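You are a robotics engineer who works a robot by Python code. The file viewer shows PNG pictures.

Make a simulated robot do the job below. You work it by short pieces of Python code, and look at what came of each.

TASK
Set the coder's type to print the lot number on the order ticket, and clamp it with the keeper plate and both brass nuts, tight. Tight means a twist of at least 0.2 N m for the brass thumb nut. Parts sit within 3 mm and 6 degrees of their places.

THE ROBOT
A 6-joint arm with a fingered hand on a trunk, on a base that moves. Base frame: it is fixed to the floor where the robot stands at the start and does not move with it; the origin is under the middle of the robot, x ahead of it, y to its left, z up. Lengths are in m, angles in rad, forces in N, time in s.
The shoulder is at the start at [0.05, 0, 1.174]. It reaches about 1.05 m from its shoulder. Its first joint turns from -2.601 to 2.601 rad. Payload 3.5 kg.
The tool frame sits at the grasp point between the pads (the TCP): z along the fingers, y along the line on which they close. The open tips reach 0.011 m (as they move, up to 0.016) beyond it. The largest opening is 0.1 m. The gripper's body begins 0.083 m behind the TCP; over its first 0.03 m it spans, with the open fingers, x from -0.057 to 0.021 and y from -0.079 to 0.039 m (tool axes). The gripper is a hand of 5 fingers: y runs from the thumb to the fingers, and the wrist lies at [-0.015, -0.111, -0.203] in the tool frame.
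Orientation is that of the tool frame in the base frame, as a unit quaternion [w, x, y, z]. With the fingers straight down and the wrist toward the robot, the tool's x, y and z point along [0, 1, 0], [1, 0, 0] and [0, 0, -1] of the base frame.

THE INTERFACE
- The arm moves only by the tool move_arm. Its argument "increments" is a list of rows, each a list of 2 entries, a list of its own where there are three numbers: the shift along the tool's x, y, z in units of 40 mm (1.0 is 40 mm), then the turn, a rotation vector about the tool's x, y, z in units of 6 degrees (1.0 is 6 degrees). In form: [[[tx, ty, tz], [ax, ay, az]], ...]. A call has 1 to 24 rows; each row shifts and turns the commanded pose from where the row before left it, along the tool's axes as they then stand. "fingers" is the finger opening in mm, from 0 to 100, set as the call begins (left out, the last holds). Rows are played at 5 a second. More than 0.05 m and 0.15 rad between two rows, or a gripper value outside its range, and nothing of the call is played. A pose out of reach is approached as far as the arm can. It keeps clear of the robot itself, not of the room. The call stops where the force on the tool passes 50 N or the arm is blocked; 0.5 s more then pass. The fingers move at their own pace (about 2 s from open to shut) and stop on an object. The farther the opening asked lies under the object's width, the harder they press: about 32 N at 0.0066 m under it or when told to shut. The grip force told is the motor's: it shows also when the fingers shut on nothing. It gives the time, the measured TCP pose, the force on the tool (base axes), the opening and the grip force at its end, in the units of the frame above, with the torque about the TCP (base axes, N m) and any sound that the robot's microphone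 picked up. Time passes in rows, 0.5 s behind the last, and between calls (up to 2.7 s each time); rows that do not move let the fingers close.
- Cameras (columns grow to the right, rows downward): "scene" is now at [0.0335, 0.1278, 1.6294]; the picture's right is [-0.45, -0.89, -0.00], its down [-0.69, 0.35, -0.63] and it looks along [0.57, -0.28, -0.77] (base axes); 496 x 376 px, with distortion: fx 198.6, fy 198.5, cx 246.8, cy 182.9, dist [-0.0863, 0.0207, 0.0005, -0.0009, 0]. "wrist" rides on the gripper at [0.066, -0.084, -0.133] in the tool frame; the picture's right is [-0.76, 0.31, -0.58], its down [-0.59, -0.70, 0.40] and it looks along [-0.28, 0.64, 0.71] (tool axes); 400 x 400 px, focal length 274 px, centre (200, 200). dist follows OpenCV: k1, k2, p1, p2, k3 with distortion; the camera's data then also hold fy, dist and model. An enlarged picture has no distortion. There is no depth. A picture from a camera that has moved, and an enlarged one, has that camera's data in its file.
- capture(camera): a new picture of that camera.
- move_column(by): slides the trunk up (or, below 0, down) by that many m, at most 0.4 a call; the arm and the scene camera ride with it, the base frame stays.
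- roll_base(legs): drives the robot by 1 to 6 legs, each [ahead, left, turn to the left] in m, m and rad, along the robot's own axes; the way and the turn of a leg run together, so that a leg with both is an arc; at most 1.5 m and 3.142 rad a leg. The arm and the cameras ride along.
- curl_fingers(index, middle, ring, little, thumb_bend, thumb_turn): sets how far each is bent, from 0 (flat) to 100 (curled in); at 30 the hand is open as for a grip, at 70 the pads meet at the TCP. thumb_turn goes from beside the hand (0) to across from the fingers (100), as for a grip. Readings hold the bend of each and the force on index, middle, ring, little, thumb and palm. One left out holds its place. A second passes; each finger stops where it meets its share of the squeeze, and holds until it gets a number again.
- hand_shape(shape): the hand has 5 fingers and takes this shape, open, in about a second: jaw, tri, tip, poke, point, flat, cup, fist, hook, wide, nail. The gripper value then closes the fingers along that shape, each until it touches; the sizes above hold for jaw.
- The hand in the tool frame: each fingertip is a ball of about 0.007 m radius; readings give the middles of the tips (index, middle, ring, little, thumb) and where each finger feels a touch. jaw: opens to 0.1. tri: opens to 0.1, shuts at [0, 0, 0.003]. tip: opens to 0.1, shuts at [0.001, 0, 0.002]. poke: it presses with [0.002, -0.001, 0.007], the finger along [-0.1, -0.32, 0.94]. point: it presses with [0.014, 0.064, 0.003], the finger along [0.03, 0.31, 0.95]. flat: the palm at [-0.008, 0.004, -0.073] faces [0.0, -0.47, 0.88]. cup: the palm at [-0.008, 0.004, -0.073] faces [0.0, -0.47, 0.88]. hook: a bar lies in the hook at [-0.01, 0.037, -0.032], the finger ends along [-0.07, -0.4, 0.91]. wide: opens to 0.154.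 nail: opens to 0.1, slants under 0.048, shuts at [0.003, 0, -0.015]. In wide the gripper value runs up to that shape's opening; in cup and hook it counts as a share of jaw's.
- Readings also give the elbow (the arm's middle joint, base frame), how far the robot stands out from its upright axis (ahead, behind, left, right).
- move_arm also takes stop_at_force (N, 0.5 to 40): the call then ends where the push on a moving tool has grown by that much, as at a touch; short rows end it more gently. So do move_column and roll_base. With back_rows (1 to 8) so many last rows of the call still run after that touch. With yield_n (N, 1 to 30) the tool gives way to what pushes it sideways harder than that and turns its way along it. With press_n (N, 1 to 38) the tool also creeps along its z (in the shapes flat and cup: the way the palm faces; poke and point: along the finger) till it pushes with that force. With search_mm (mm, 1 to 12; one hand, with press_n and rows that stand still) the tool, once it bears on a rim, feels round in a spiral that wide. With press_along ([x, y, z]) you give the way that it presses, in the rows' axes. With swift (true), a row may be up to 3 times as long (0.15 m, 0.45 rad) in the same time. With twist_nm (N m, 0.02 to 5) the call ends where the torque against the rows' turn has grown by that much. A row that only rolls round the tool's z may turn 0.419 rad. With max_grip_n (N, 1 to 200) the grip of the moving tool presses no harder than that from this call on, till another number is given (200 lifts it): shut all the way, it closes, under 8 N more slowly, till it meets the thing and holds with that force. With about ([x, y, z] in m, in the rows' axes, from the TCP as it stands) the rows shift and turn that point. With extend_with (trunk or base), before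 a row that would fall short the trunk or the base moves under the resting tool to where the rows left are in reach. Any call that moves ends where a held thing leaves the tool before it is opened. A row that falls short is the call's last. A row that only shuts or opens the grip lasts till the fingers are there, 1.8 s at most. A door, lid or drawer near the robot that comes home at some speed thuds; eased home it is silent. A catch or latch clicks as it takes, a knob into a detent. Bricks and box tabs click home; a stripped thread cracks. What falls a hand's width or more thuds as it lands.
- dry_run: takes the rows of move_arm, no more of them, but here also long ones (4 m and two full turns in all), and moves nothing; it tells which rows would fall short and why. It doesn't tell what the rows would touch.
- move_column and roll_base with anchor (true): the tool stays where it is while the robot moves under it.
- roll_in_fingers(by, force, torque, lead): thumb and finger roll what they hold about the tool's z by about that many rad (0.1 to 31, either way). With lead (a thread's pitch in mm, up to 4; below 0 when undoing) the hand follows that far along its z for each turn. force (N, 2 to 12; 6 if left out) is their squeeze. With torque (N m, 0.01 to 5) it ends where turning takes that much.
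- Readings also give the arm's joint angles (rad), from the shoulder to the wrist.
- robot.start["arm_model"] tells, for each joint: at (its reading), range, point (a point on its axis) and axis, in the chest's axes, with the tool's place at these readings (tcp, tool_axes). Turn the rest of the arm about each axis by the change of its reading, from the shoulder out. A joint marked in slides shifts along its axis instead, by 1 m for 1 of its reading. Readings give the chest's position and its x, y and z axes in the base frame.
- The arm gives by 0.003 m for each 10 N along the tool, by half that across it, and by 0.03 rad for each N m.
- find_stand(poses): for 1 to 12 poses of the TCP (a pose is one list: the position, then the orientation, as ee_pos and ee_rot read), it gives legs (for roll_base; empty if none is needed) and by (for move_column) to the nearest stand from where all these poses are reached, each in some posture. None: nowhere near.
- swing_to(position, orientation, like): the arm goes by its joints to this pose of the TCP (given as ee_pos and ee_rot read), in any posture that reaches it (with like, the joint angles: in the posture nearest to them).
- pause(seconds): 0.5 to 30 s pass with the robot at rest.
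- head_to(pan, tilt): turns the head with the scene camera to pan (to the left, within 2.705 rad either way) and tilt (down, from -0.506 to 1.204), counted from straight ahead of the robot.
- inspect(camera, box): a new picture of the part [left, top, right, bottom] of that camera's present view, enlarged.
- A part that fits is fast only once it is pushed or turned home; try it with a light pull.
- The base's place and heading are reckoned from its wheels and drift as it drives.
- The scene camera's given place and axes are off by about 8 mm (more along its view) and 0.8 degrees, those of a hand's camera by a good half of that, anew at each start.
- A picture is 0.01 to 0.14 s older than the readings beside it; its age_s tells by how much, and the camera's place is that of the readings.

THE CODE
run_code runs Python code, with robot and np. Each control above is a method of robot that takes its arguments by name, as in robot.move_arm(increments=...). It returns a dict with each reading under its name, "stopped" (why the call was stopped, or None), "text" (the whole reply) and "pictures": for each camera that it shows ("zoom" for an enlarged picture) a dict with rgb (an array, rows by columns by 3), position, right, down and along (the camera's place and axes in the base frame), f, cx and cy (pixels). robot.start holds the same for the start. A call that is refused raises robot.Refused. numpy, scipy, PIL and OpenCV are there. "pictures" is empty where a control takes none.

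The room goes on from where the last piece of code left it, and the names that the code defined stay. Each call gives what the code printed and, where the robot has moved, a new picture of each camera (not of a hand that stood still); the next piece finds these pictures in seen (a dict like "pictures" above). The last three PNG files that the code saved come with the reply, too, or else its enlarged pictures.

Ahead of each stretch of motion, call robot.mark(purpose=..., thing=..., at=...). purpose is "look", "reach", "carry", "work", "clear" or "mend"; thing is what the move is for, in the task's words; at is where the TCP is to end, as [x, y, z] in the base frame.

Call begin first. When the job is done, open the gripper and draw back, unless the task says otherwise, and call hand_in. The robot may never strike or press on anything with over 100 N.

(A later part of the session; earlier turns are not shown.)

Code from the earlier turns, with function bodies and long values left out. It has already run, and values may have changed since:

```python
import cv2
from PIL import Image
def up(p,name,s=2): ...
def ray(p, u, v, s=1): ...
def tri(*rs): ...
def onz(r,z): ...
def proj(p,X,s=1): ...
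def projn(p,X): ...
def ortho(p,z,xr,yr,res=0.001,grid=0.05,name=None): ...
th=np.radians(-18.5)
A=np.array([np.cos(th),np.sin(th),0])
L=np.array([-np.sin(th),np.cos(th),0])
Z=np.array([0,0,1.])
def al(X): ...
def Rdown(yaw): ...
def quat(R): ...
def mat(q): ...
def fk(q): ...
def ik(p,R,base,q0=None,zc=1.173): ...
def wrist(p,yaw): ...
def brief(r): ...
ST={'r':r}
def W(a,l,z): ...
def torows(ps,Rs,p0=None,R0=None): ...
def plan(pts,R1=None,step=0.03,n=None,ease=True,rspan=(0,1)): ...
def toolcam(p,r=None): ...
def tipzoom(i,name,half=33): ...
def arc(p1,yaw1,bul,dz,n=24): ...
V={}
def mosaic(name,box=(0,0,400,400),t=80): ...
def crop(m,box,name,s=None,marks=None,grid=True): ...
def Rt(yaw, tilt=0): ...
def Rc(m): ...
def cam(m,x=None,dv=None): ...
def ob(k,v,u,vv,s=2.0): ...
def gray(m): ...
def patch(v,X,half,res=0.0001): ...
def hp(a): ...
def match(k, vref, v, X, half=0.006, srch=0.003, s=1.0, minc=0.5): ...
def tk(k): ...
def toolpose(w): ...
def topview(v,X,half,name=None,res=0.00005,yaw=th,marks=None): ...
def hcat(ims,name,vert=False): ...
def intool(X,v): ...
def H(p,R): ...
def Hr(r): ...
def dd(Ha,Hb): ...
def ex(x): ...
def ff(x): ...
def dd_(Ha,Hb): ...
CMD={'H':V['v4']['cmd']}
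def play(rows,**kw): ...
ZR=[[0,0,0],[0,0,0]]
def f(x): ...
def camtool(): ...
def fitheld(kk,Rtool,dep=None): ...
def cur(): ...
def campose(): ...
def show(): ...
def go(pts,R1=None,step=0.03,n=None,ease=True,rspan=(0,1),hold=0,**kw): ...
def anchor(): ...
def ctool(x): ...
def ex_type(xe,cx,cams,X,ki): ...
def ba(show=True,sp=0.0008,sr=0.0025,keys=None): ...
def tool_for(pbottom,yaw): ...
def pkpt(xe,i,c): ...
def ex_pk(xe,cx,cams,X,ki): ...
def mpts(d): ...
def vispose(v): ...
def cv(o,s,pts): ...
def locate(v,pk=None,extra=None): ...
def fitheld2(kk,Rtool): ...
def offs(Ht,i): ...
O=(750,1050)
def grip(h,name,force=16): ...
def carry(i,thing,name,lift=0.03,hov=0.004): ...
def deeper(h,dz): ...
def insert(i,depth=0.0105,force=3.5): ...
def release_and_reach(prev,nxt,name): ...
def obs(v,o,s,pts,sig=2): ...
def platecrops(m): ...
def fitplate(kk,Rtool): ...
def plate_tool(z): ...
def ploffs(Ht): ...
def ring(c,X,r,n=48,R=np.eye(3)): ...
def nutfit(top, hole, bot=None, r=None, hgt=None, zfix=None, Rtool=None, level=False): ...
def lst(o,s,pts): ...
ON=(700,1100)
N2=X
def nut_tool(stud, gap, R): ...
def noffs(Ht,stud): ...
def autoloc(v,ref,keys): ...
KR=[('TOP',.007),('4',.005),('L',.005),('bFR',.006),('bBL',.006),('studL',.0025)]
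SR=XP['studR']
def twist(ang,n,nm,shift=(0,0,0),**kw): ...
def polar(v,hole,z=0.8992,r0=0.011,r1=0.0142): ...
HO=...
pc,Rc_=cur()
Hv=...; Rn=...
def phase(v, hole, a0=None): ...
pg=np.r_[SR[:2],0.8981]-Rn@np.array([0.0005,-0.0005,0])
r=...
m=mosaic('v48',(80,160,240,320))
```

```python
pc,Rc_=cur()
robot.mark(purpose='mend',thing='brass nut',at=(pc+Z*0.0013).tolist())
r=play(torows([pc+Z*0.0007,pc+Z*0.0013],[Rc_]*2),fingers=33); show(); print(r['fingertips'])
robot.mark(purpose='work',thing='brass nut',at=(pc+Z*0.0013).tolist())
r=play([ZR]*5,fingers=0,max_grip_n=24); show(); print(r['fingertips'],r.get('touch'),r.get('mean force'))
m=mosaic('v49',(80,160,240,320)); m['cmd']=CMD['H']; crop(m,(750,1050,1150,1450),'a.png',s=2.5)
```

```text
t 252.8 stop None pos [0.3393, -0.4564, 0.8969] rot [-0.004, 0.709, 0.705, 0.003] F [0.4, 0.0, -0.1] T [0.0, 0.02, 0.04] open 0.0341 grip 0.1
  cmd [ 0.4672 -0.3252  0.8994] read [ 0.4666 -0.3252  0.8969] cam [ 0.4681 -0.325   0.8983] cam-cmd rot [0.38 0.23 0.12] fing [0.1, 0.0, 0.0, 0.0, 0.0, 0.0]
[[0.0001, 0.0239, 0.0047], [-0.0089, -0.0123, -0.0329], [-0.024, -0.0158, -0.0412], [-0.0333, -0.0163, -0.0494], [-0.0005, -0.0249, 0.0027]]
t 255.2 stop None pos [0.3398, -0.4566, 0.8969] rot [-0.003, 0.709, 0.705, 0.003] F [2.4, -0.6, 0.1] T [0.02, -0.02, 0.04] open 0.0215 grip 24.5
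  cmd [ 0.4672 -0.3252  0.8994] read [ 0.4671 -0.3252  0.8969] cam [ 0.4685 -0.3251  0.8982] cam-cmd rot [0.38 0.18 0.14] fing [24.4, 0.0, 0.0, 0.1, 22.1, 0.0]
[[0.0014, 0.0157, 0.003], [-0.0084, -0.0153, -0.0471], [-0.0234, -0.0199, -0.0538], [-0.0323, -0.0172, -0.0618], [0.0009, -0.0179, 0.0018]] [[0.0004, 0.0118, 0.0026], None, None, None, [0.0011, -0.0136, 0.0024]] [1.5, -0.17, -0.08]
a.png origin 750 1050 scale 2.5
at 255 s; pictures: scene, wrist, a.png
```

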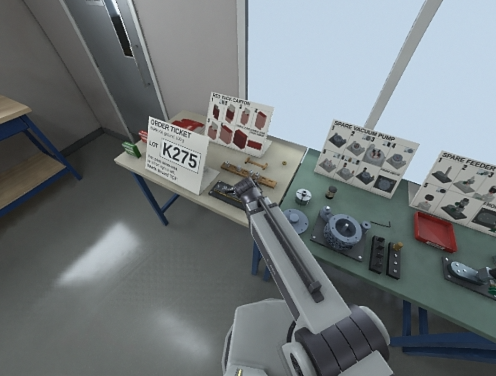

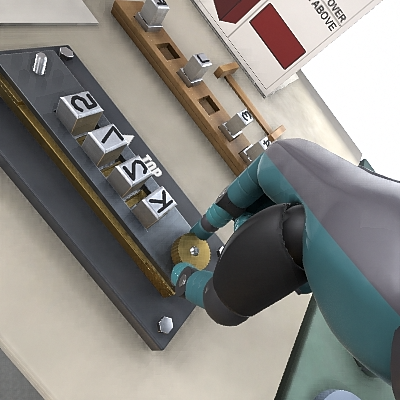

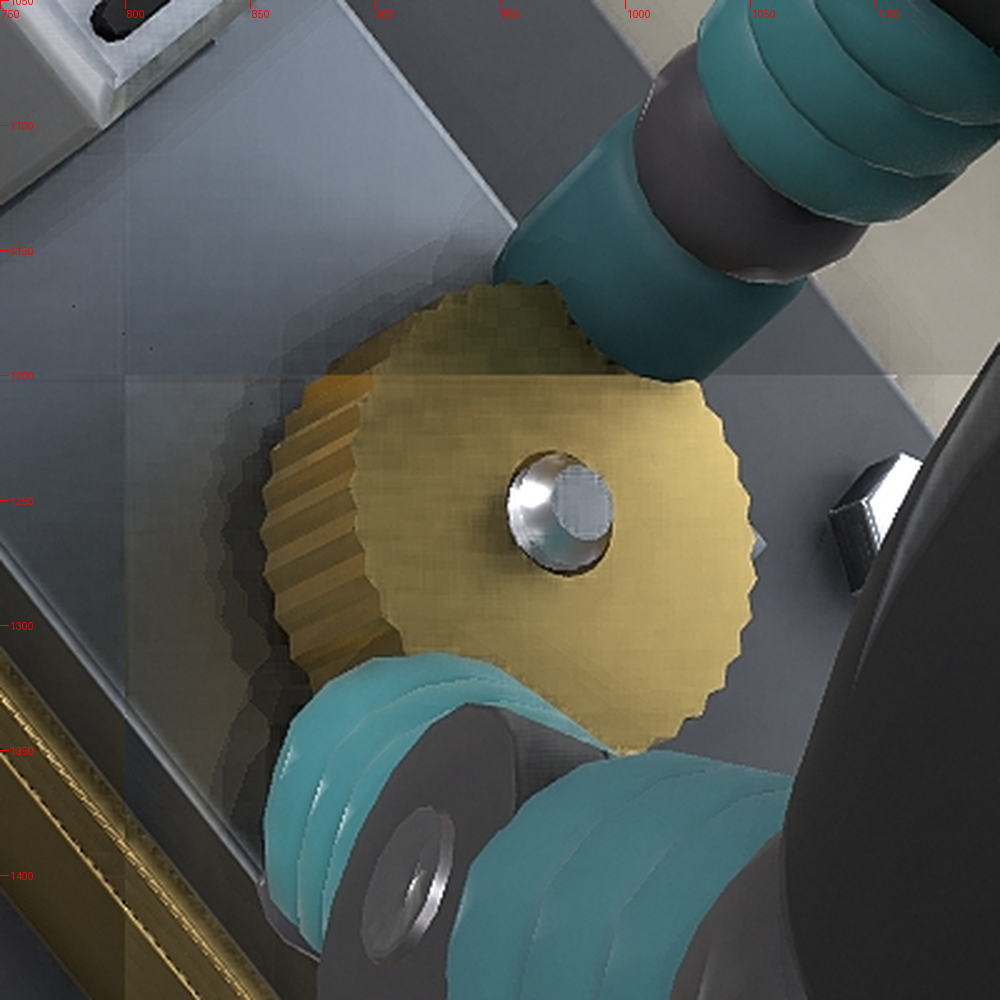

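```python
def holeauto(v,ref,h0):
    a=gray(V[ref]); b=gray(V[v]); x,y=int(round(h0[0])),int(round(h0[1])); T_=a[y-30:y+30,x-28:x+28]; S_=b[y-70:y+70,x-68:x+68]
    cc=cv2.matchTemplate(S_,T_,cv2.TM_CCOEFF_NORMED); i,j=np.unravel_index(cc.argmax(),cc.shape)
    di=0.5*(cc[i-1,j]-cc[i+1,j])/(cc[i-1,j]-2*cc[i,j]+cc[i+1,j]); dj=0.5*(cc[i,j-1]-cc[i,j+1])/(cc[i,j-1]-2*cc[i,j]+cc[i,j+1])
    return (h0[0]+j+dj-40,h0[1]+i+di-40)
HO['v49']=lst(O,2.5,[(560,513)])[0]; print('phase',phase('v49',HO['v49']))
LOG=[]
for i in range(6):
    r=twist(np.radians(5),2,0.12); v=f'w{i}'
    m=mosaic(v,(160,160,240,320)); m['cmd']=CMD['H']; HO[v]=holeauto(v,'v49',HO['v49']); print('   phase',phase(v,HO[v]),'hole',np.round(HO[v],1),'Tz',r['wrist_torque'][2])
    if r['stopped'] and 'left the tool' in r['stopped']: break
    if r['wrist_torque'][2]>=0.28 or r['fingertips'][4][2]<0.0003: break
crop(m,(750,1050,1150,1450),'a.png',s=2.5)
```

```text
phase 4.8
t 255.9 stop None pos [0.3403, -0.4568, 0.8971] rot [-0.001, 0.737, 0.676, 0.003] F [2.5, 1.4, -0.6] T [-0.01, 0.01, 0.08] open 0.0214 grip 23.3
  turned 4.7 yaw 13.5 [ 0.4675 -0.3237  0.8985] [23.8, 0.0, 0.1, 0.0, 21.7, 0.0] [0.0008, 0.0158, 0.003] [-0.0011, -0.0174, 0.0017] [[-0.0007, 0.0111, 0.0027], None, None, None, [0.0, -0.0125, 0.002]]
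   phase 4.6 hole [ 975.  1258.9] Tz 0.08
t 256.8 stop None pos [0.3405, -0.4564, 0.8971] rot [-0.001, 0.767, 0.641, 0.003] F [2.3, 3.4, 0.0] T [0.01, -0.04, 0.1] open 0.0198 grip 23.9
  turned 5.3 yaw 8.2 [ 0.4691 -0.3244  0.8991] [24.1, 0.0, 0.0, 0.0, 21.7, 0.0] [0.0008, 0.0158, 0.003] [-0.0037, -0.0178, 0.0022] [[-0.0003, 0.0121, 0.0031], None, None, None, [-0.0019, -0.0128, 0.0022]]
   phase 4.6 hole [ 977.1 1262.2] Tz 0.1
t 257.7 stop None pos [0.3405, -0.4564, 0.8972] rot [-0.001, 0.794, 0.608, 0.0] F [2.4, 1.2, 0.2] T [0.01, -0.05, 0.18] open 0.0198 grip 24.1
  turned 4.9 yaw 3.3 [ 0.4683 -0.323   0.8992] [24.7, 0.0, 0.0, 0.0, 22.1, 0.0] [0.0008, 0.0158, 0.003] [-0.0037, -0.0178, 0.0022] [[0.0004, 0.0118, 0.0022], None, None, None, [-0.003, -0.0136, 0.0017]]
   phase 2.1 hole [ 977.6 1262.8] Tz 0.18
t 258.4 stop None pos [0.3403, -0.4567, 0.8973] rot [0.0, 0.818, 0.576, 0.001] F [2.1, 0.2, 0.4] T [0.01, -0.02, 0.2] open 0.0168 grip 24.2
  turned 4.5 yaw -1.2 [ 0.4668 -0.3245  0.8992] [23.8, 0.0, 0.0, 0.0, 21.6, 0.1] [0.002, 0.0163, 0.0026] [-0.0013, -0.0175, 0.0016] [[0.0013, 0.0119, 0.004], None, None, None, [-0.0013, -0.0143, 0.0025]]
   phase 9.0 hole [ 976.  1260.5] Tz 0.2
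t 259.3 stop None pos [0.3395, -0.458, 0.8979] rot [-0.003, 0.843, 0.538, 0.001] F [2.0, -0.2, 0.4] T [0.01, -0.03, 0.2] open 0.0168 grip 23.8
  turned 5.3 yaw -6.5 [ 0.4673 -0.3252  0.8986] [23.4, 0.0, 0.0, 0.0, 21.4, 0.0] [0.002, 0.0163, 0.0026] [-0.0009, -0.0174, 0.0026] [[0.0008, 0.0118, 0.0039], None, None, None, [0.0013, -0.0142, 0.0015]]
   phase 0.4 hole [ 970.  1257.6] Tz 0.2
t 260.0 stop None pos [0.3393, -0.458, 0.8975] rot [-0.001, 0.866, 0.501, 0.002] F [2.4, -1.3, -0.3] T [0.01, -0.03, 0.24] open 0.0165 grip 24.1
  turned 4.9 yaw -11.4 [ 0.4678 -0.3262  0.8995] [24.6, 0.0, 0.0, 0.0, 21.9, 0.0] [0.0012, 0.0168, 0.0028] [0.0007, -0.0179, 0.0018] [[0.0003, 0.0118, 0.003], None, None, None, [0.0024, -0.0144, 0.0017]]
   phase 5.9 hole [ 973.8 1261.3] Tz 0.24
a.png origin 750 1050 scale 2.5
at 260 s; pictures: scene, wrist, a.png
```

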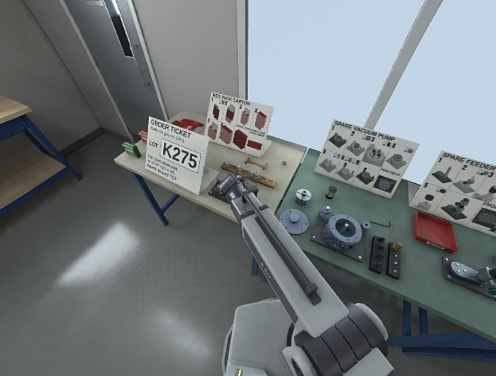

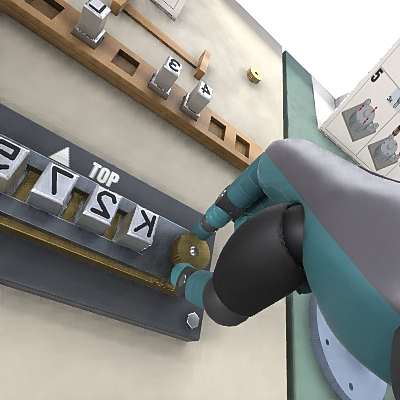

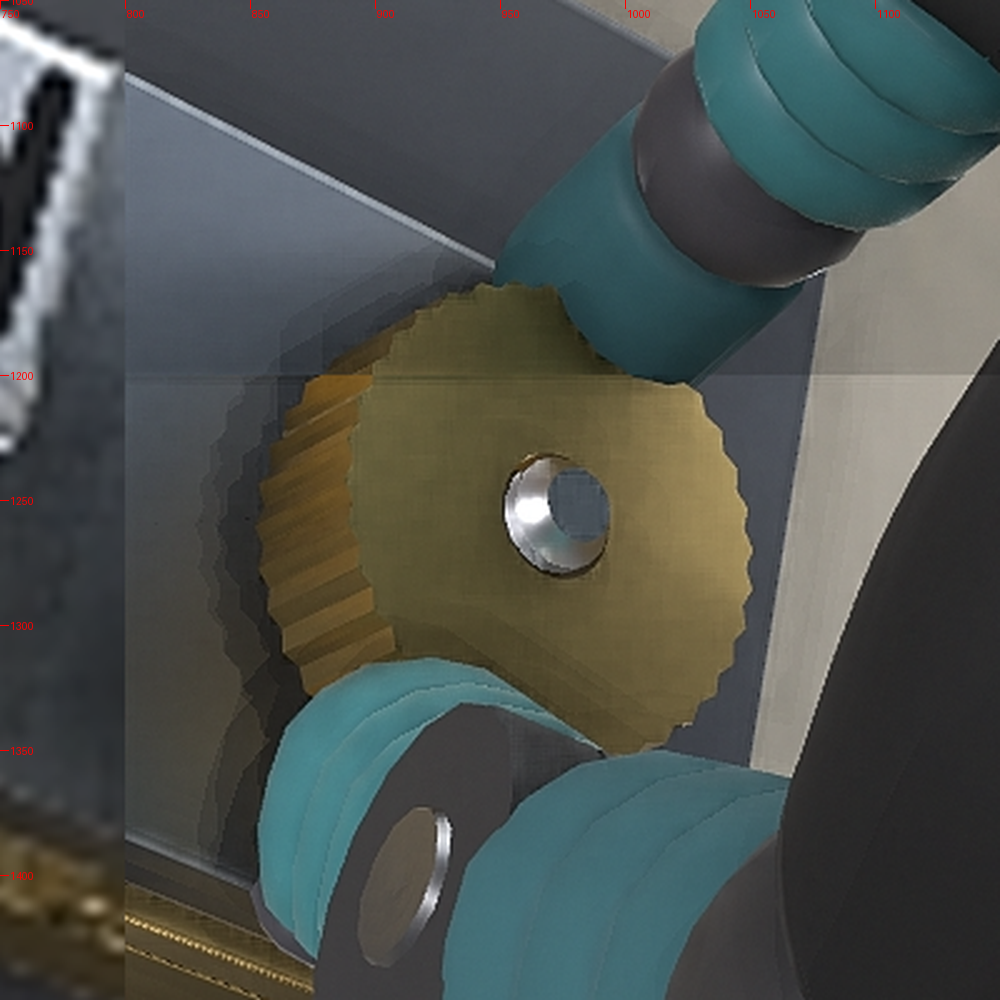

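```python
def steps(n,tag,ref,deg=5,goal=0.28):
    for i in range(n):
        r=twist(np.radians(deg),2,0.12); v=f'{tag}{i}'
        m=mosaic(v,(160,160,240,320)); m['cmd']=CMD['H']; HO[v]=holeauto(v,ref,HO[ref]); print('   phase',phase(v,HO[v]),'hole',np.round(HO[v],1),'Tz',r['wrist_torque'][2],[l for l in r['text'].split('\n') if 'sound' in l or 'heard' in l])
        if r['stopped'] and 'left the tool' in r['stopped']: break
        if r['wrist_torque'][2]>=goal or r['fingertips'][4][2]<0.0005 or abs(r['fingertips'][4][0])>0.005: break
    crop(m,(750,1050,1150,1450),'a.png',s=2.5); return r
r=steps(3,'x','v49')
```

```text
t 260.6 stop None pos [0.3392, -0.4581, 0.8976] rot [-0.003, 0.885, 0.466, 0.001] F [1.5, -3.0, -0.4] T [-0.01, -0.05, 0.16] open 0.0165 grip 24.3
  turned 4.7 yaw -16.1 [ 0.4674 -0.3255  0.8987] [23.2, 0.0, 0.1, 0.0, 20.4, 0.0] [0.0002, 0.016, 0.0028] [0.0021, -0.018, 0.0016] [[0.0002, 0.0125, 0.0026], None, None, None, [0.0018, -0.0148, 0.0021]]
   phase 9.1 hole [ 972.1 1261.2] Tz 0.16 []
t 261.4 stop None pos [0.3393, -0.4576, 0.8978] rot [-0.002, 0.905, 0.425, 0.003] F [1.5, -4.2, -0.8] T [-0.01, -0.02, 0.27] open 0.0165 grip 24.5
  turned 5.3 yaw -21.4 [ 0.4686 -0.3254  0.8977] [24.1, 0.1, 0.1, 0.0, 20.9, 0.0] [0.0002, 0.016, 0.0028] [0.0013, -0.018, 0.0021] [[0.0004, 0.0117, 0.0032], None, None, None, [0.0017, -0.0139, 0.0017]]
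   phase 6.5 hole [ 974.1 1264. ] Tz 0.27 []
t 262.1 stop None pos [0.3393, -0.4579, 0.8976] rot [0.001, 0.922, 0.387, 0.002] F [2.3, -0.8, -0.2] T [0.0, 0.0, 0.28] open 0.0165 grip 23.7
  turned 4.7 yaw -26.0 [ 0.4678 -0.3257  0.8987] [24.5, 0.0, 0.0, 0.1, 22.8, 0.0] [0.0002, 0.0156, 0.0029] [0.0013, -0.018, 0.0021] [[0.0, 0.0124, 0.0027], None, None, None, [0.002, -0.0131, 0.0023]]
   phase 4.7 hole [ 974.7 1266. ] Tz 0.28 []
a.png origin 750 1050 scale 2.5
at 262 s; pictures: scene, wrist, a.png
```

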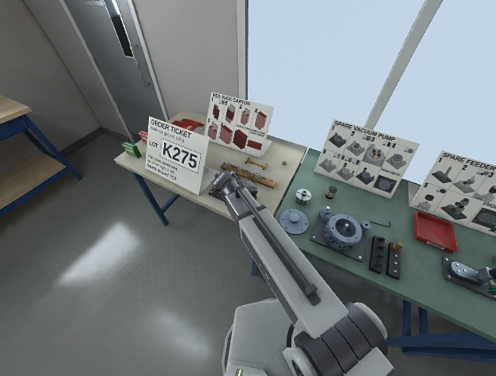

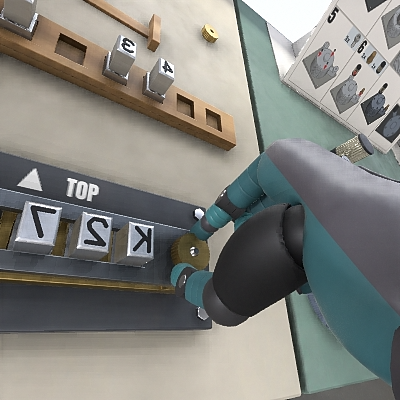

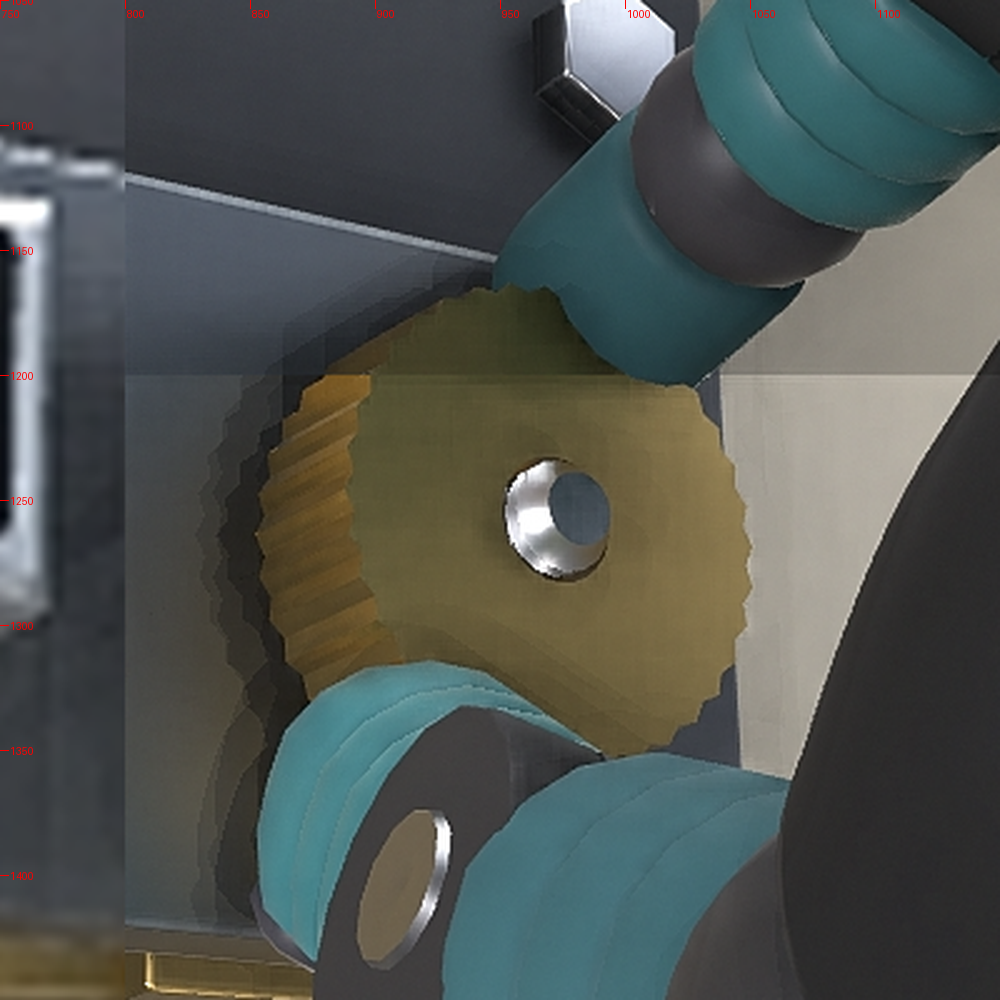

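```python
r=steps(1,'y','x2',deg=4,goal=0.3)
r=robot.pause(seconds=0.5); ST['r']=r; brief(r); print(r['finger forces'],r.get('touch'))
```

```text
t 262.9 stop None pos [0.3439, -0.4595, 0.8975] rot [-0.001, 0.938, 0.347, 0.0] F [11.1, -9.0, -2.8] T [0.02, -0.04, 0.06] open 0.0109 grip 23.9
  turned 4.9 yaw -30.9 [ 0.4719 -0.3274  0.8976] [18.8, 0.0, 0.0, 0.0, 0.0, 0.1] [0.0008, 0.0101, 0.0022] [0.0104, 0.0069, -0.0086] [[0.002, 0.0076, 0.0006], None, None, None, None]
   phase 8.2 hole [ 960.9 1291.3] Tz 0.06 []
a.png origin 750 1050 scale 2.5
t 263.6 stop None pos [0.3436, -0.4592, 0.8979] rot [-0.001, 0.938, 0.347, 0.0] F [12.3, -8.9, 0.2] T [0.01, -0.02, 0.02] open 0.0051 grip 24.0
[25.8, 0.1, 0.0, 0.1, 0.1, 0.0] [[0.0024, 0.0087, -0.0003], None, None, None, None]
at 264 s; pictures: scene, wrist, a.png
```

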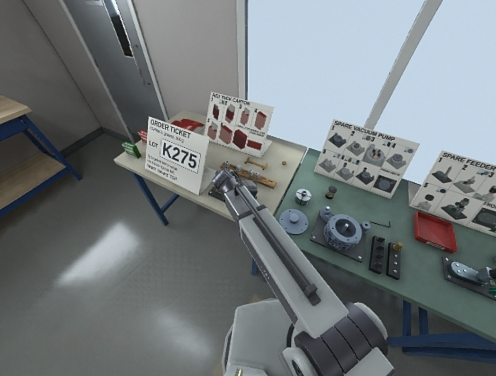

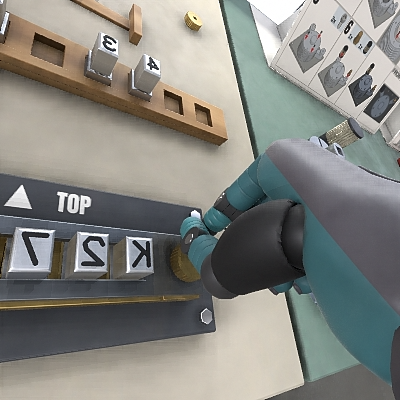

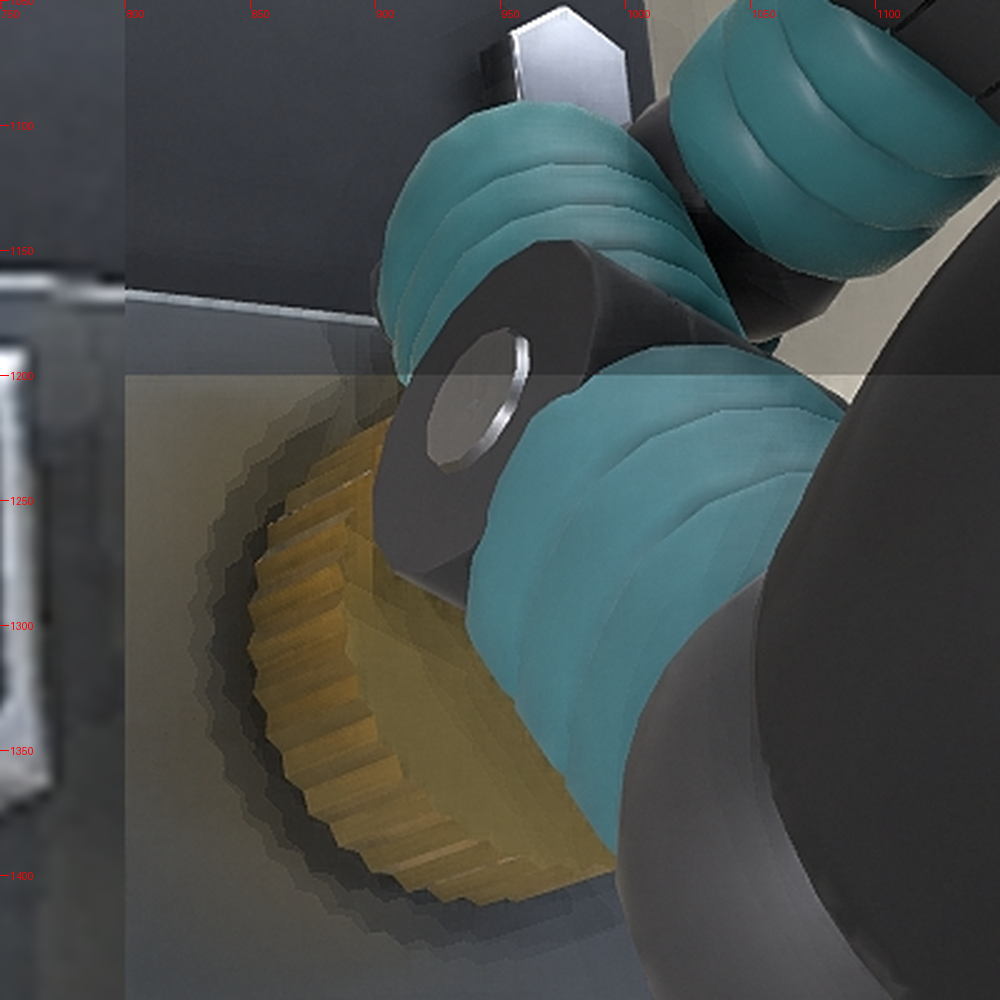

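```python
vs=['v49','w0','w1','w2','w3','w4','w5','x0','x1','x2']
def disc(v):
    im=V[v]['rgb'][1220:1290,950:1015].astype(float); br=(im[...,0]-im[...,2]); nb=(br<12).astype(np.uint8)   # not brass
    nb=cv2.morphologyEx(nb,cv2.MORPH_OPEN,np.ones((5,5),np.uint8)); n,lab,st,ce=cv2.connectedComponentsWithStats(nb); k=1+st[1:,4].argmax()
    cs,_=cv2.findContours((lab==k).astype(np.uint8),cv2.RETR_EXTERNAL,cv2.CHAIN_APPROX_NONE); hull=cv2.convexHull(cs[0]); M=cv2.moments(hull)
    return (950+M['m10']/M['m00']+.5,1220+M['m01']/M['m00']+.5)
vs=['v43','v44','v45']+vs
D_={v:disc(v) for v in vs}
off=np.array(HO['v49'])-np.array(D_['v49']); print(off,np.array(HO['v43'])-np.array(D_['v43']),np.array(HO['v45'])-np.array(D_['v45']))
for v in vs:
    if v not in('v44',): HO[v]=tuple(np.array(D_[v])+off)
print({v:(np.round(HO[v],1).tolist(),phase(v,HO[v])) for v in vs})
hcat([polar(v,HO[v]).crop((880,0,1400,80)).resize((1040,90),Image.LANCZOS) for v in vs],'a.png',vert=True)
```

```text
[ 0.1331 -1.1526] [-0.0126 -1.2405] [ 0.6967 -0.4126]
{'v43': ([972.1, 1254.1], 1.5), 'v44': ([960.4, 1246.4], 0.2), 'v45': ([975.8, 1257.3], 4.7), 'v49': ([974.0, 1255.2], 4.8), 'w0': ([974.8, 1258.3], 4.2), 'w1': ([976.9, 1261.5], 4.2), 'w2': ([977.5, 1262.2], 1.7), 'w3': ([975.7, 1259.7], 8.6), 'w4': ([969.9, 1256.5], 9.7), 'w5': ([972.5, 1255.7], 2.8), 'x0': ([970.7, 1254.2], 5.1), 'x1': ([972.1, 1254.9], 1.3), 'x2': ([972.3, 1255.9], 9.1)}
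at 264 s; pictures: a.png
```

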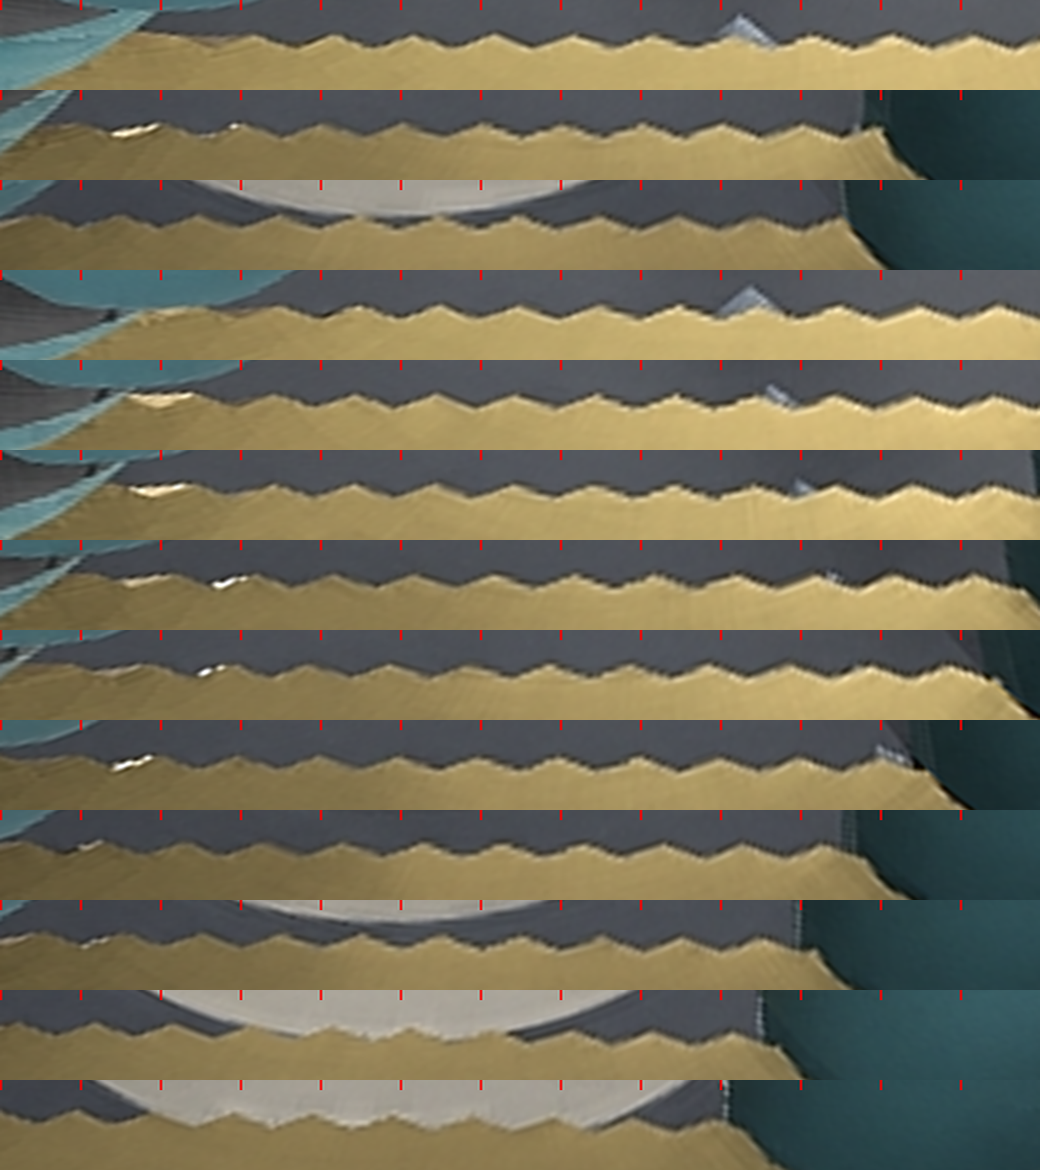

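```python
anchor(); pc,Rc_=cur()
robot.mark(purpose='clear',thing='brass nut',at=(pc+Z*0.026).tolist())
r=play(torows([pc+Z*0.010,pc+Z*0.020,pc+Z*0.026],[Rc_]*3),fingers=42); show(); print(r['fingertips'])
if not r['stopped']:
    anchor(); pc,_=cur(); N2=np.r_[N2[:2],0.8625]; Rn=Rdown(th+np.radians(12)); ph=N2+Z*0.026; u=np.r_[(ph-pc)[:2],0]; u/=np.linalg.norm(u)
    robot.mark(purpose='reach',thing='second brass nut',at=(N2+Z*0.001).tolist())
    r=go([pc+Z*0.004+u*0.05,ph+Z*0.03-u*0.09,ph+Z*0.012-u*0.015,ph],Rn,step=0.026,rspan=(0,0.8)); print(r['fingertips'])
    m=mosaic('v50',(80,160,240,320)); m['cmd']=CMD['H']; crop(m,(700,1100,1100,1500),'a.png',s=2.5)
    yy=robot.inspect(camera='scene',box=[205,165,267,212])['pictures']['zoom']; up(yy,'b.png')
```

```text
t 264.6 stop None pos [0.3394, -0.457, 0.9234] rot [-0.003, 0.938, 0.348, -0.002] F [0.5, 0.0, 0.2] T [-0.02, -0.02, -0.02] open 0.0412 grip 0.0
  cmd [ 0.4717 -0.3268  0.9238] read [ 0.4669 -0.3257  0.9234] cam [ 0.467  -0.3258  0.925 ] cam-cmd rot [-0.01  0.21  0.04] fing [0.1, 0.0, 0.0, 0.0, 0.1, 0.0]
[[0.0001, 0.0272, 0.004], [-0.0077, -0.0128, -0.0362], [-0.0225, -0.0163, -0.0429], [-0.0332, -0.0153, -0.0525], [0.0008, -0.029, 0.0017]]
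t 269.2 stop None pos [0.6516, -0.6404, 0.8894] rot [0.002, 0.746, 0.666, 0.002] F [0.6, -0.2, 0.5] T [-0.02, 0.0, -0.03] open 0.0436 grip 0.1
  cmd [ 0.8212 -0.4019  0.8885] read [ 0.8211 -0.4006  0.8894] cam [ 0.8215 -0.401   0.8903] cam-cmd rot [ 0.25 -0.23 -0.08] fing [0.0, 0.0, 0.0, 0.1, 0.0, 0.0]
[[-0.0002, 0.0283, 0.0036], [-0.0075, -0.0124, -0.0324], [-0.0232, -0.0161, -0.0414], [-0.033, -0.0159, -0.0485], [0.0008, -0.029, 0.0017]]
a.png origin 700 1100 scale 2.5
at 269 s; pictures: scene, wrist, a.png, b.png
```

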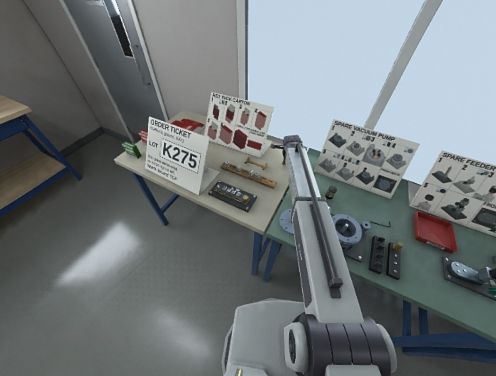

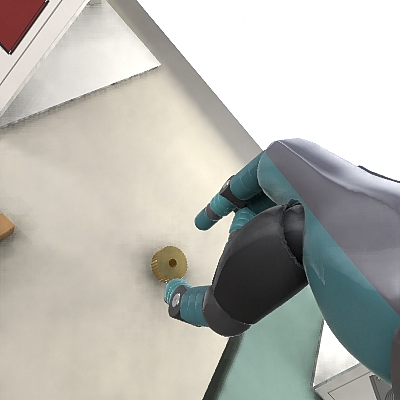

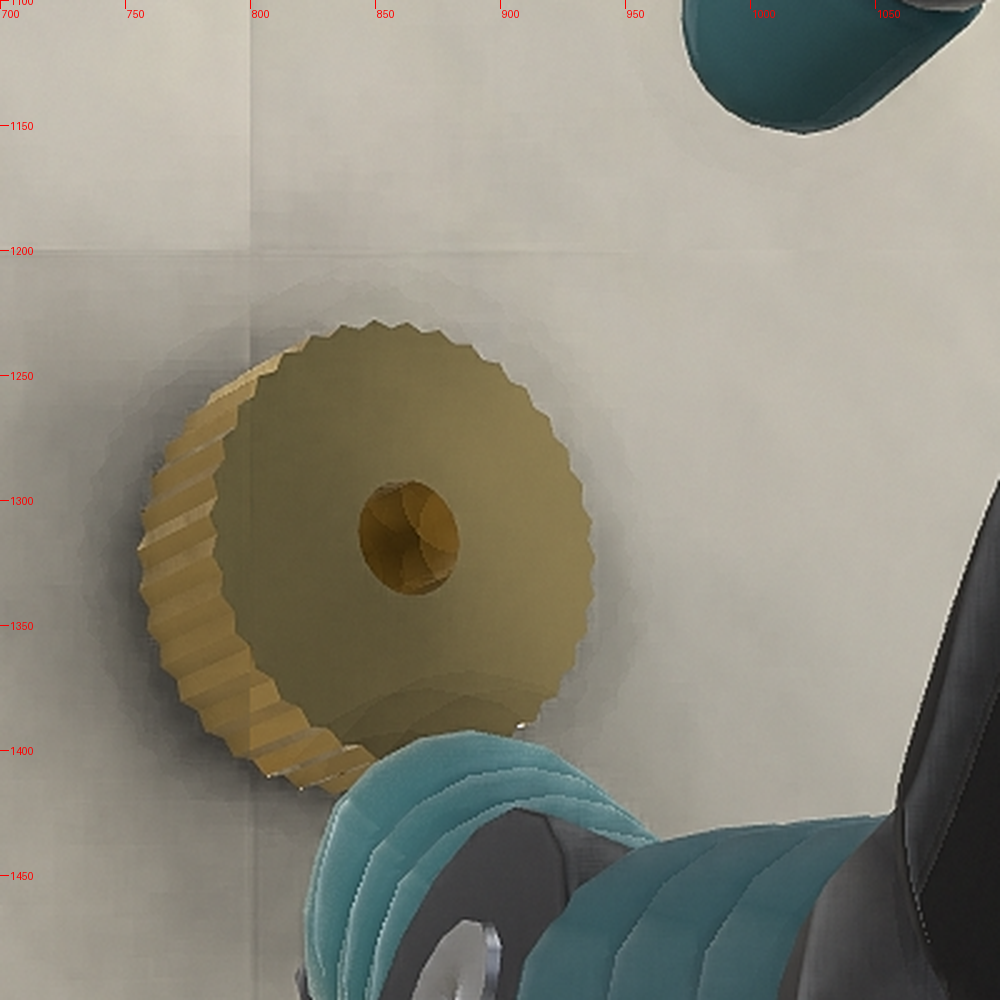

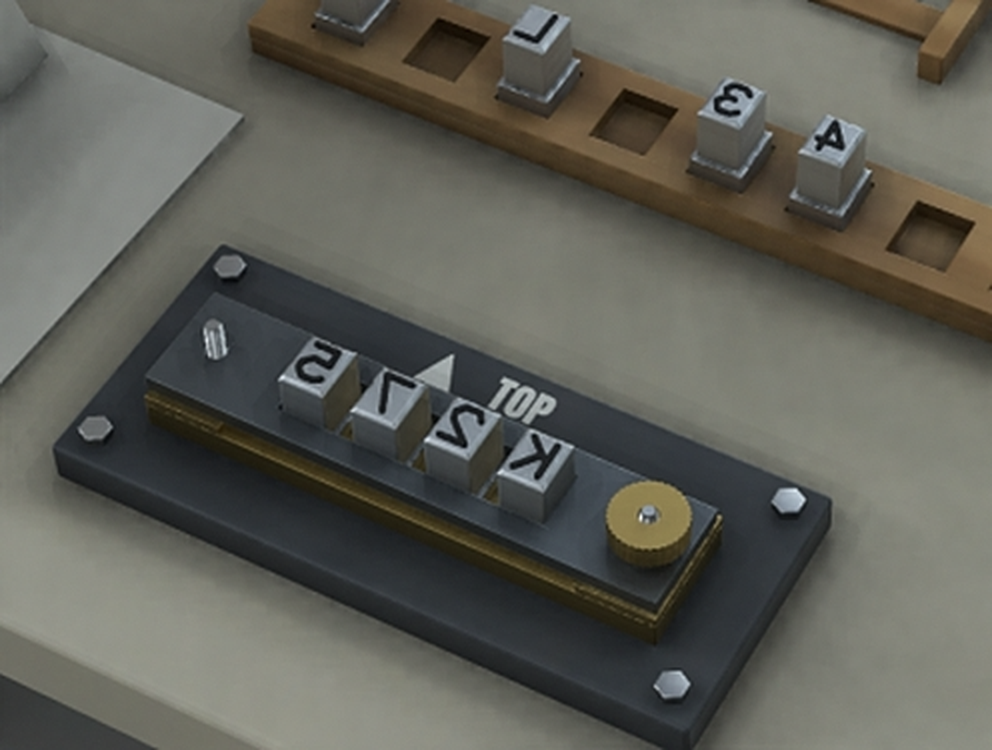

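```python
ON=np.array([700,1100.])
top=[ON+np.array(p)/2.5 for p in [(375,320),(472,343),(529,386),(570,449),(592,522),(595,557),(578,662),(557,696),(305,713),(251,647),(219,569),(211,499),(222,431),(279,356)]]
hole=ON+np.array([409,538])/2.5
N2=nutfit(top,hole,None,r=0.013,hgt=0.009,level=True)
p,R=cur(); print(al(p), al(p+R@N2['p']))
m=mosaic('v50b'); m['cmd']=CMD['H']
crop(m,(600,900,1300,1600),'a.png',1.4,marks=top+[hole])
print(ST['r']['fingertips'], ST['r']['opening'] if 'opening' in ST['r'] else ST['r'].keys())
```

```text
nut top in tool [-0.47 -1.54 28.89] tilt right/away [-0. -0.] r,h [13.  9.] rms 0.86 sd [0.23 0.3  0.56 0.01 0.01]
[ 0.8212 -0.4019  0.8885] [ 0.8198 -0.4027  0.8596]
a.png origin 600 900 scale 1.4
[[-0.0002, 0.0283, 0.0036], [-0.0075, -0.0124, -0.0324], [-0.0232, -0.0161, -0.0414], [-0.033, -0.0159, -0.0485], [0.0008, -0.029, 0.0017]] 0.0436
at 269 s; pictures: a.png
```

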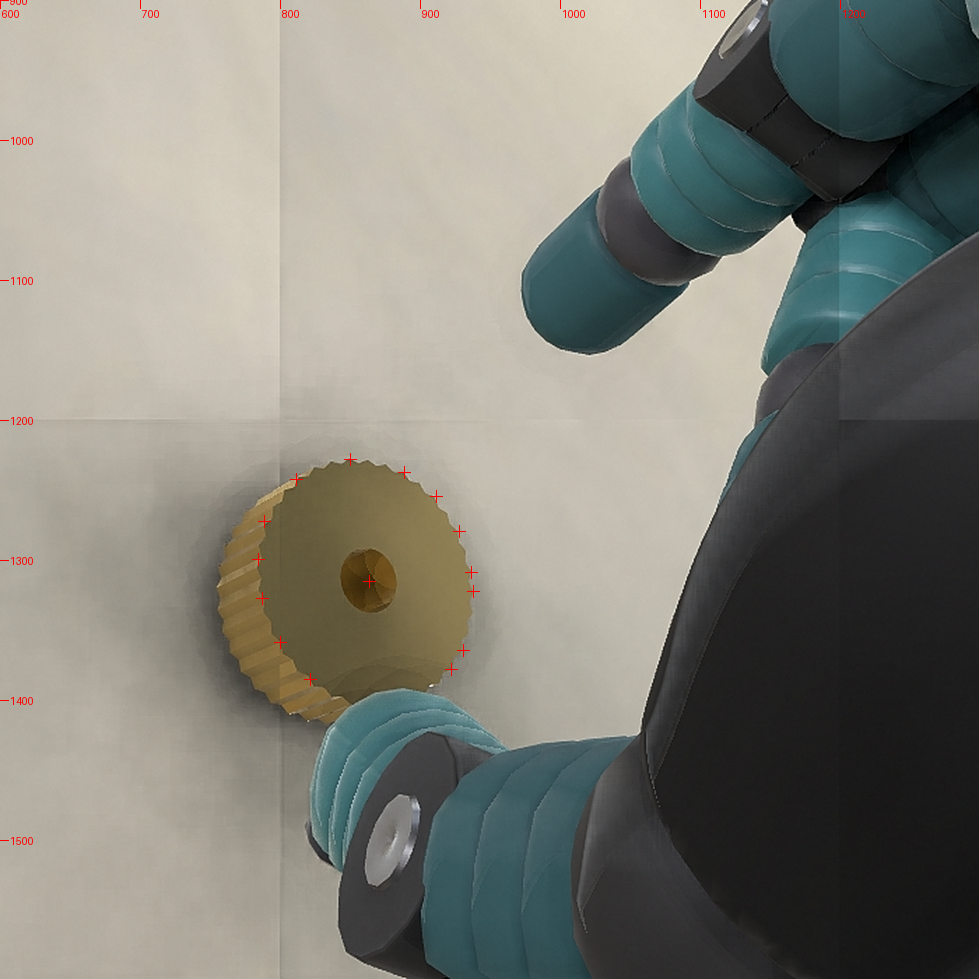

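```python
zs=[7,8,6,3,1.5,1,1,0.7]
rows=[[[(-0.5/40/2 if i<2 else 0),(-1.0/40/2 if i<2 else 0),z/40],[0,0,0]] for i,z in enumerate(zs)]
r=play(rows,stop_at_force=2.0); print(r['stopped'], r.get('touch'), r['finger forces'])
m=mosaic('v51'); m['cmd']=CMD['H']
crop(m,(750,1050,1150,1450),'a.png',2.5)
print(al(campose()[0]), al(cur()[0]))
```

```text
t 271.2 stop None pos [0.6513, -0.641, 0.8624] rot [0.001, 0.746, 0.666, 0.002] F [-0.1, -0.8, -0.1] T [0.02, -0.02, -0.04] open 0.0436 grip 0.0
None None [0.0, 0.1, 0.1, 0.1, 0.1, 0.0]
a.png origin 750 1050 scale 2.5
[ 0.82   -0.4014  0.8631] [ 0.8203 -0.4026  0.8603]
at 271 s; pictures: scene, wrist, a.png
```

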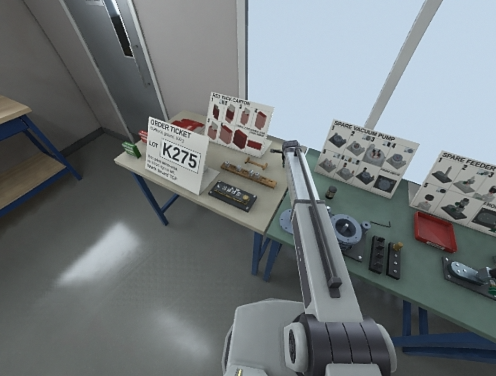

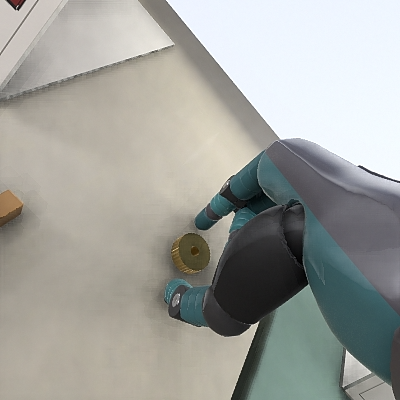

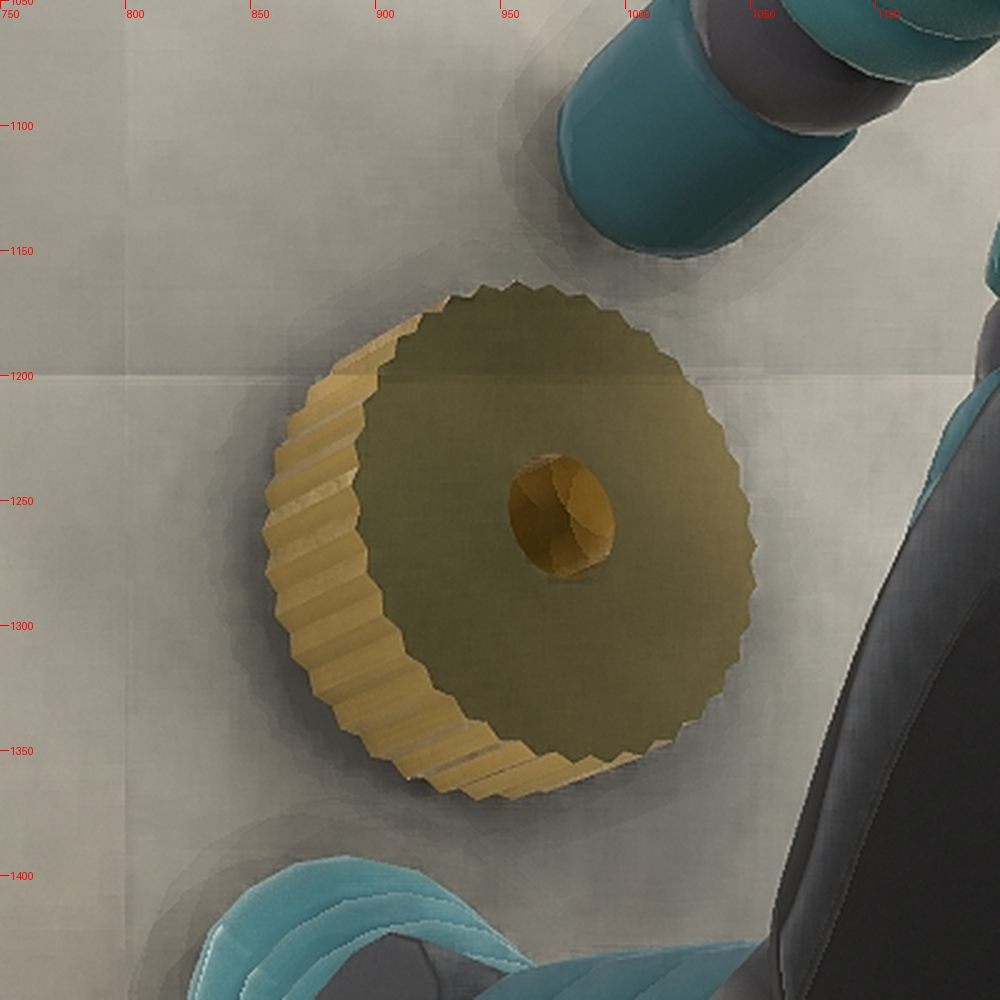

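```python
O=np.array([750,1050.])
top=[O+np.array(p)/2.5 for p in [(517,281),(551,285),(585,295),(619,311),(650,333),(678,361),(702,394),(738,466),(750,505),(756,544),(756,584),(753,622),(742,659),(727,690),(706,718),(644,753),(612,761),(578,761),(543,755),(507,743),(472,724),(440,700),(411,668),(388,632),(368,592),(357,549),(354,505),(356,462),(363,420),(379,381),(397,346),(421,319),(451,298),(483,286)]]
hole=O+np.array([562,516])/2.5
N2=nutfit(top,hole,None,r=0.013,hgt=0.009,level=True)
print(ST['r']['fingertips'])
```

```text
nut top in tool [-0.39 -0.34  0.81] tilt right/away [ 0. -0.] r,h [13.  9.] rms 0.89 sd [0.15 0.2  0.31 0.01 0.01]
[[-0.0002, 0.0283, 0.0036], [-0.0075, -0.0124, -0.0324], [-0.0232, -0.0161, -0.0414], [-0.033, -0.0159, -0.0485], [0.0008, -0.029, 0.0017]]
at 271 s; pictures: none, as the robot has not moved
```

```python
r=play([ZR]*5,fingers=0,max_grip_n=6.5); print(r['stopped'], r['finger forces'], r['fingertips'], r.get('touch'))
m=mosaic('v52'); m['cmd']=CMD['H']
crop(m,(750,1050,1150,1450),'a.png',2.5)
```

```text
t 273.9 stop None pos [0.6516, -0.6417, 0.8618] rot [0.001, 0.746, 0.666, 0.002] F [0.1, 0.4, 2.3] T [-0.01, 0.03, -0.05] open 0.02 grip 6.2
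None [7.2, 0.0, 0.1, 0.0, 9.0, 0.0] [[0.0014, 0.0163, 0.0026], [-0.008, -0.0173, -0.0469], [-0.0225, -0.0201, -0.0542], [-0.0317, -0.0171, -0.0622], [0.0001, -0.0194, 0.0032]] [[0.0006, 0.0111, 0.0024], None, None, None, [0.0019, -0.0154, 0.005]]
a.png origin 750 1050 scale 2.5
at 274 s; pictures: scene, wrist, a.png
```

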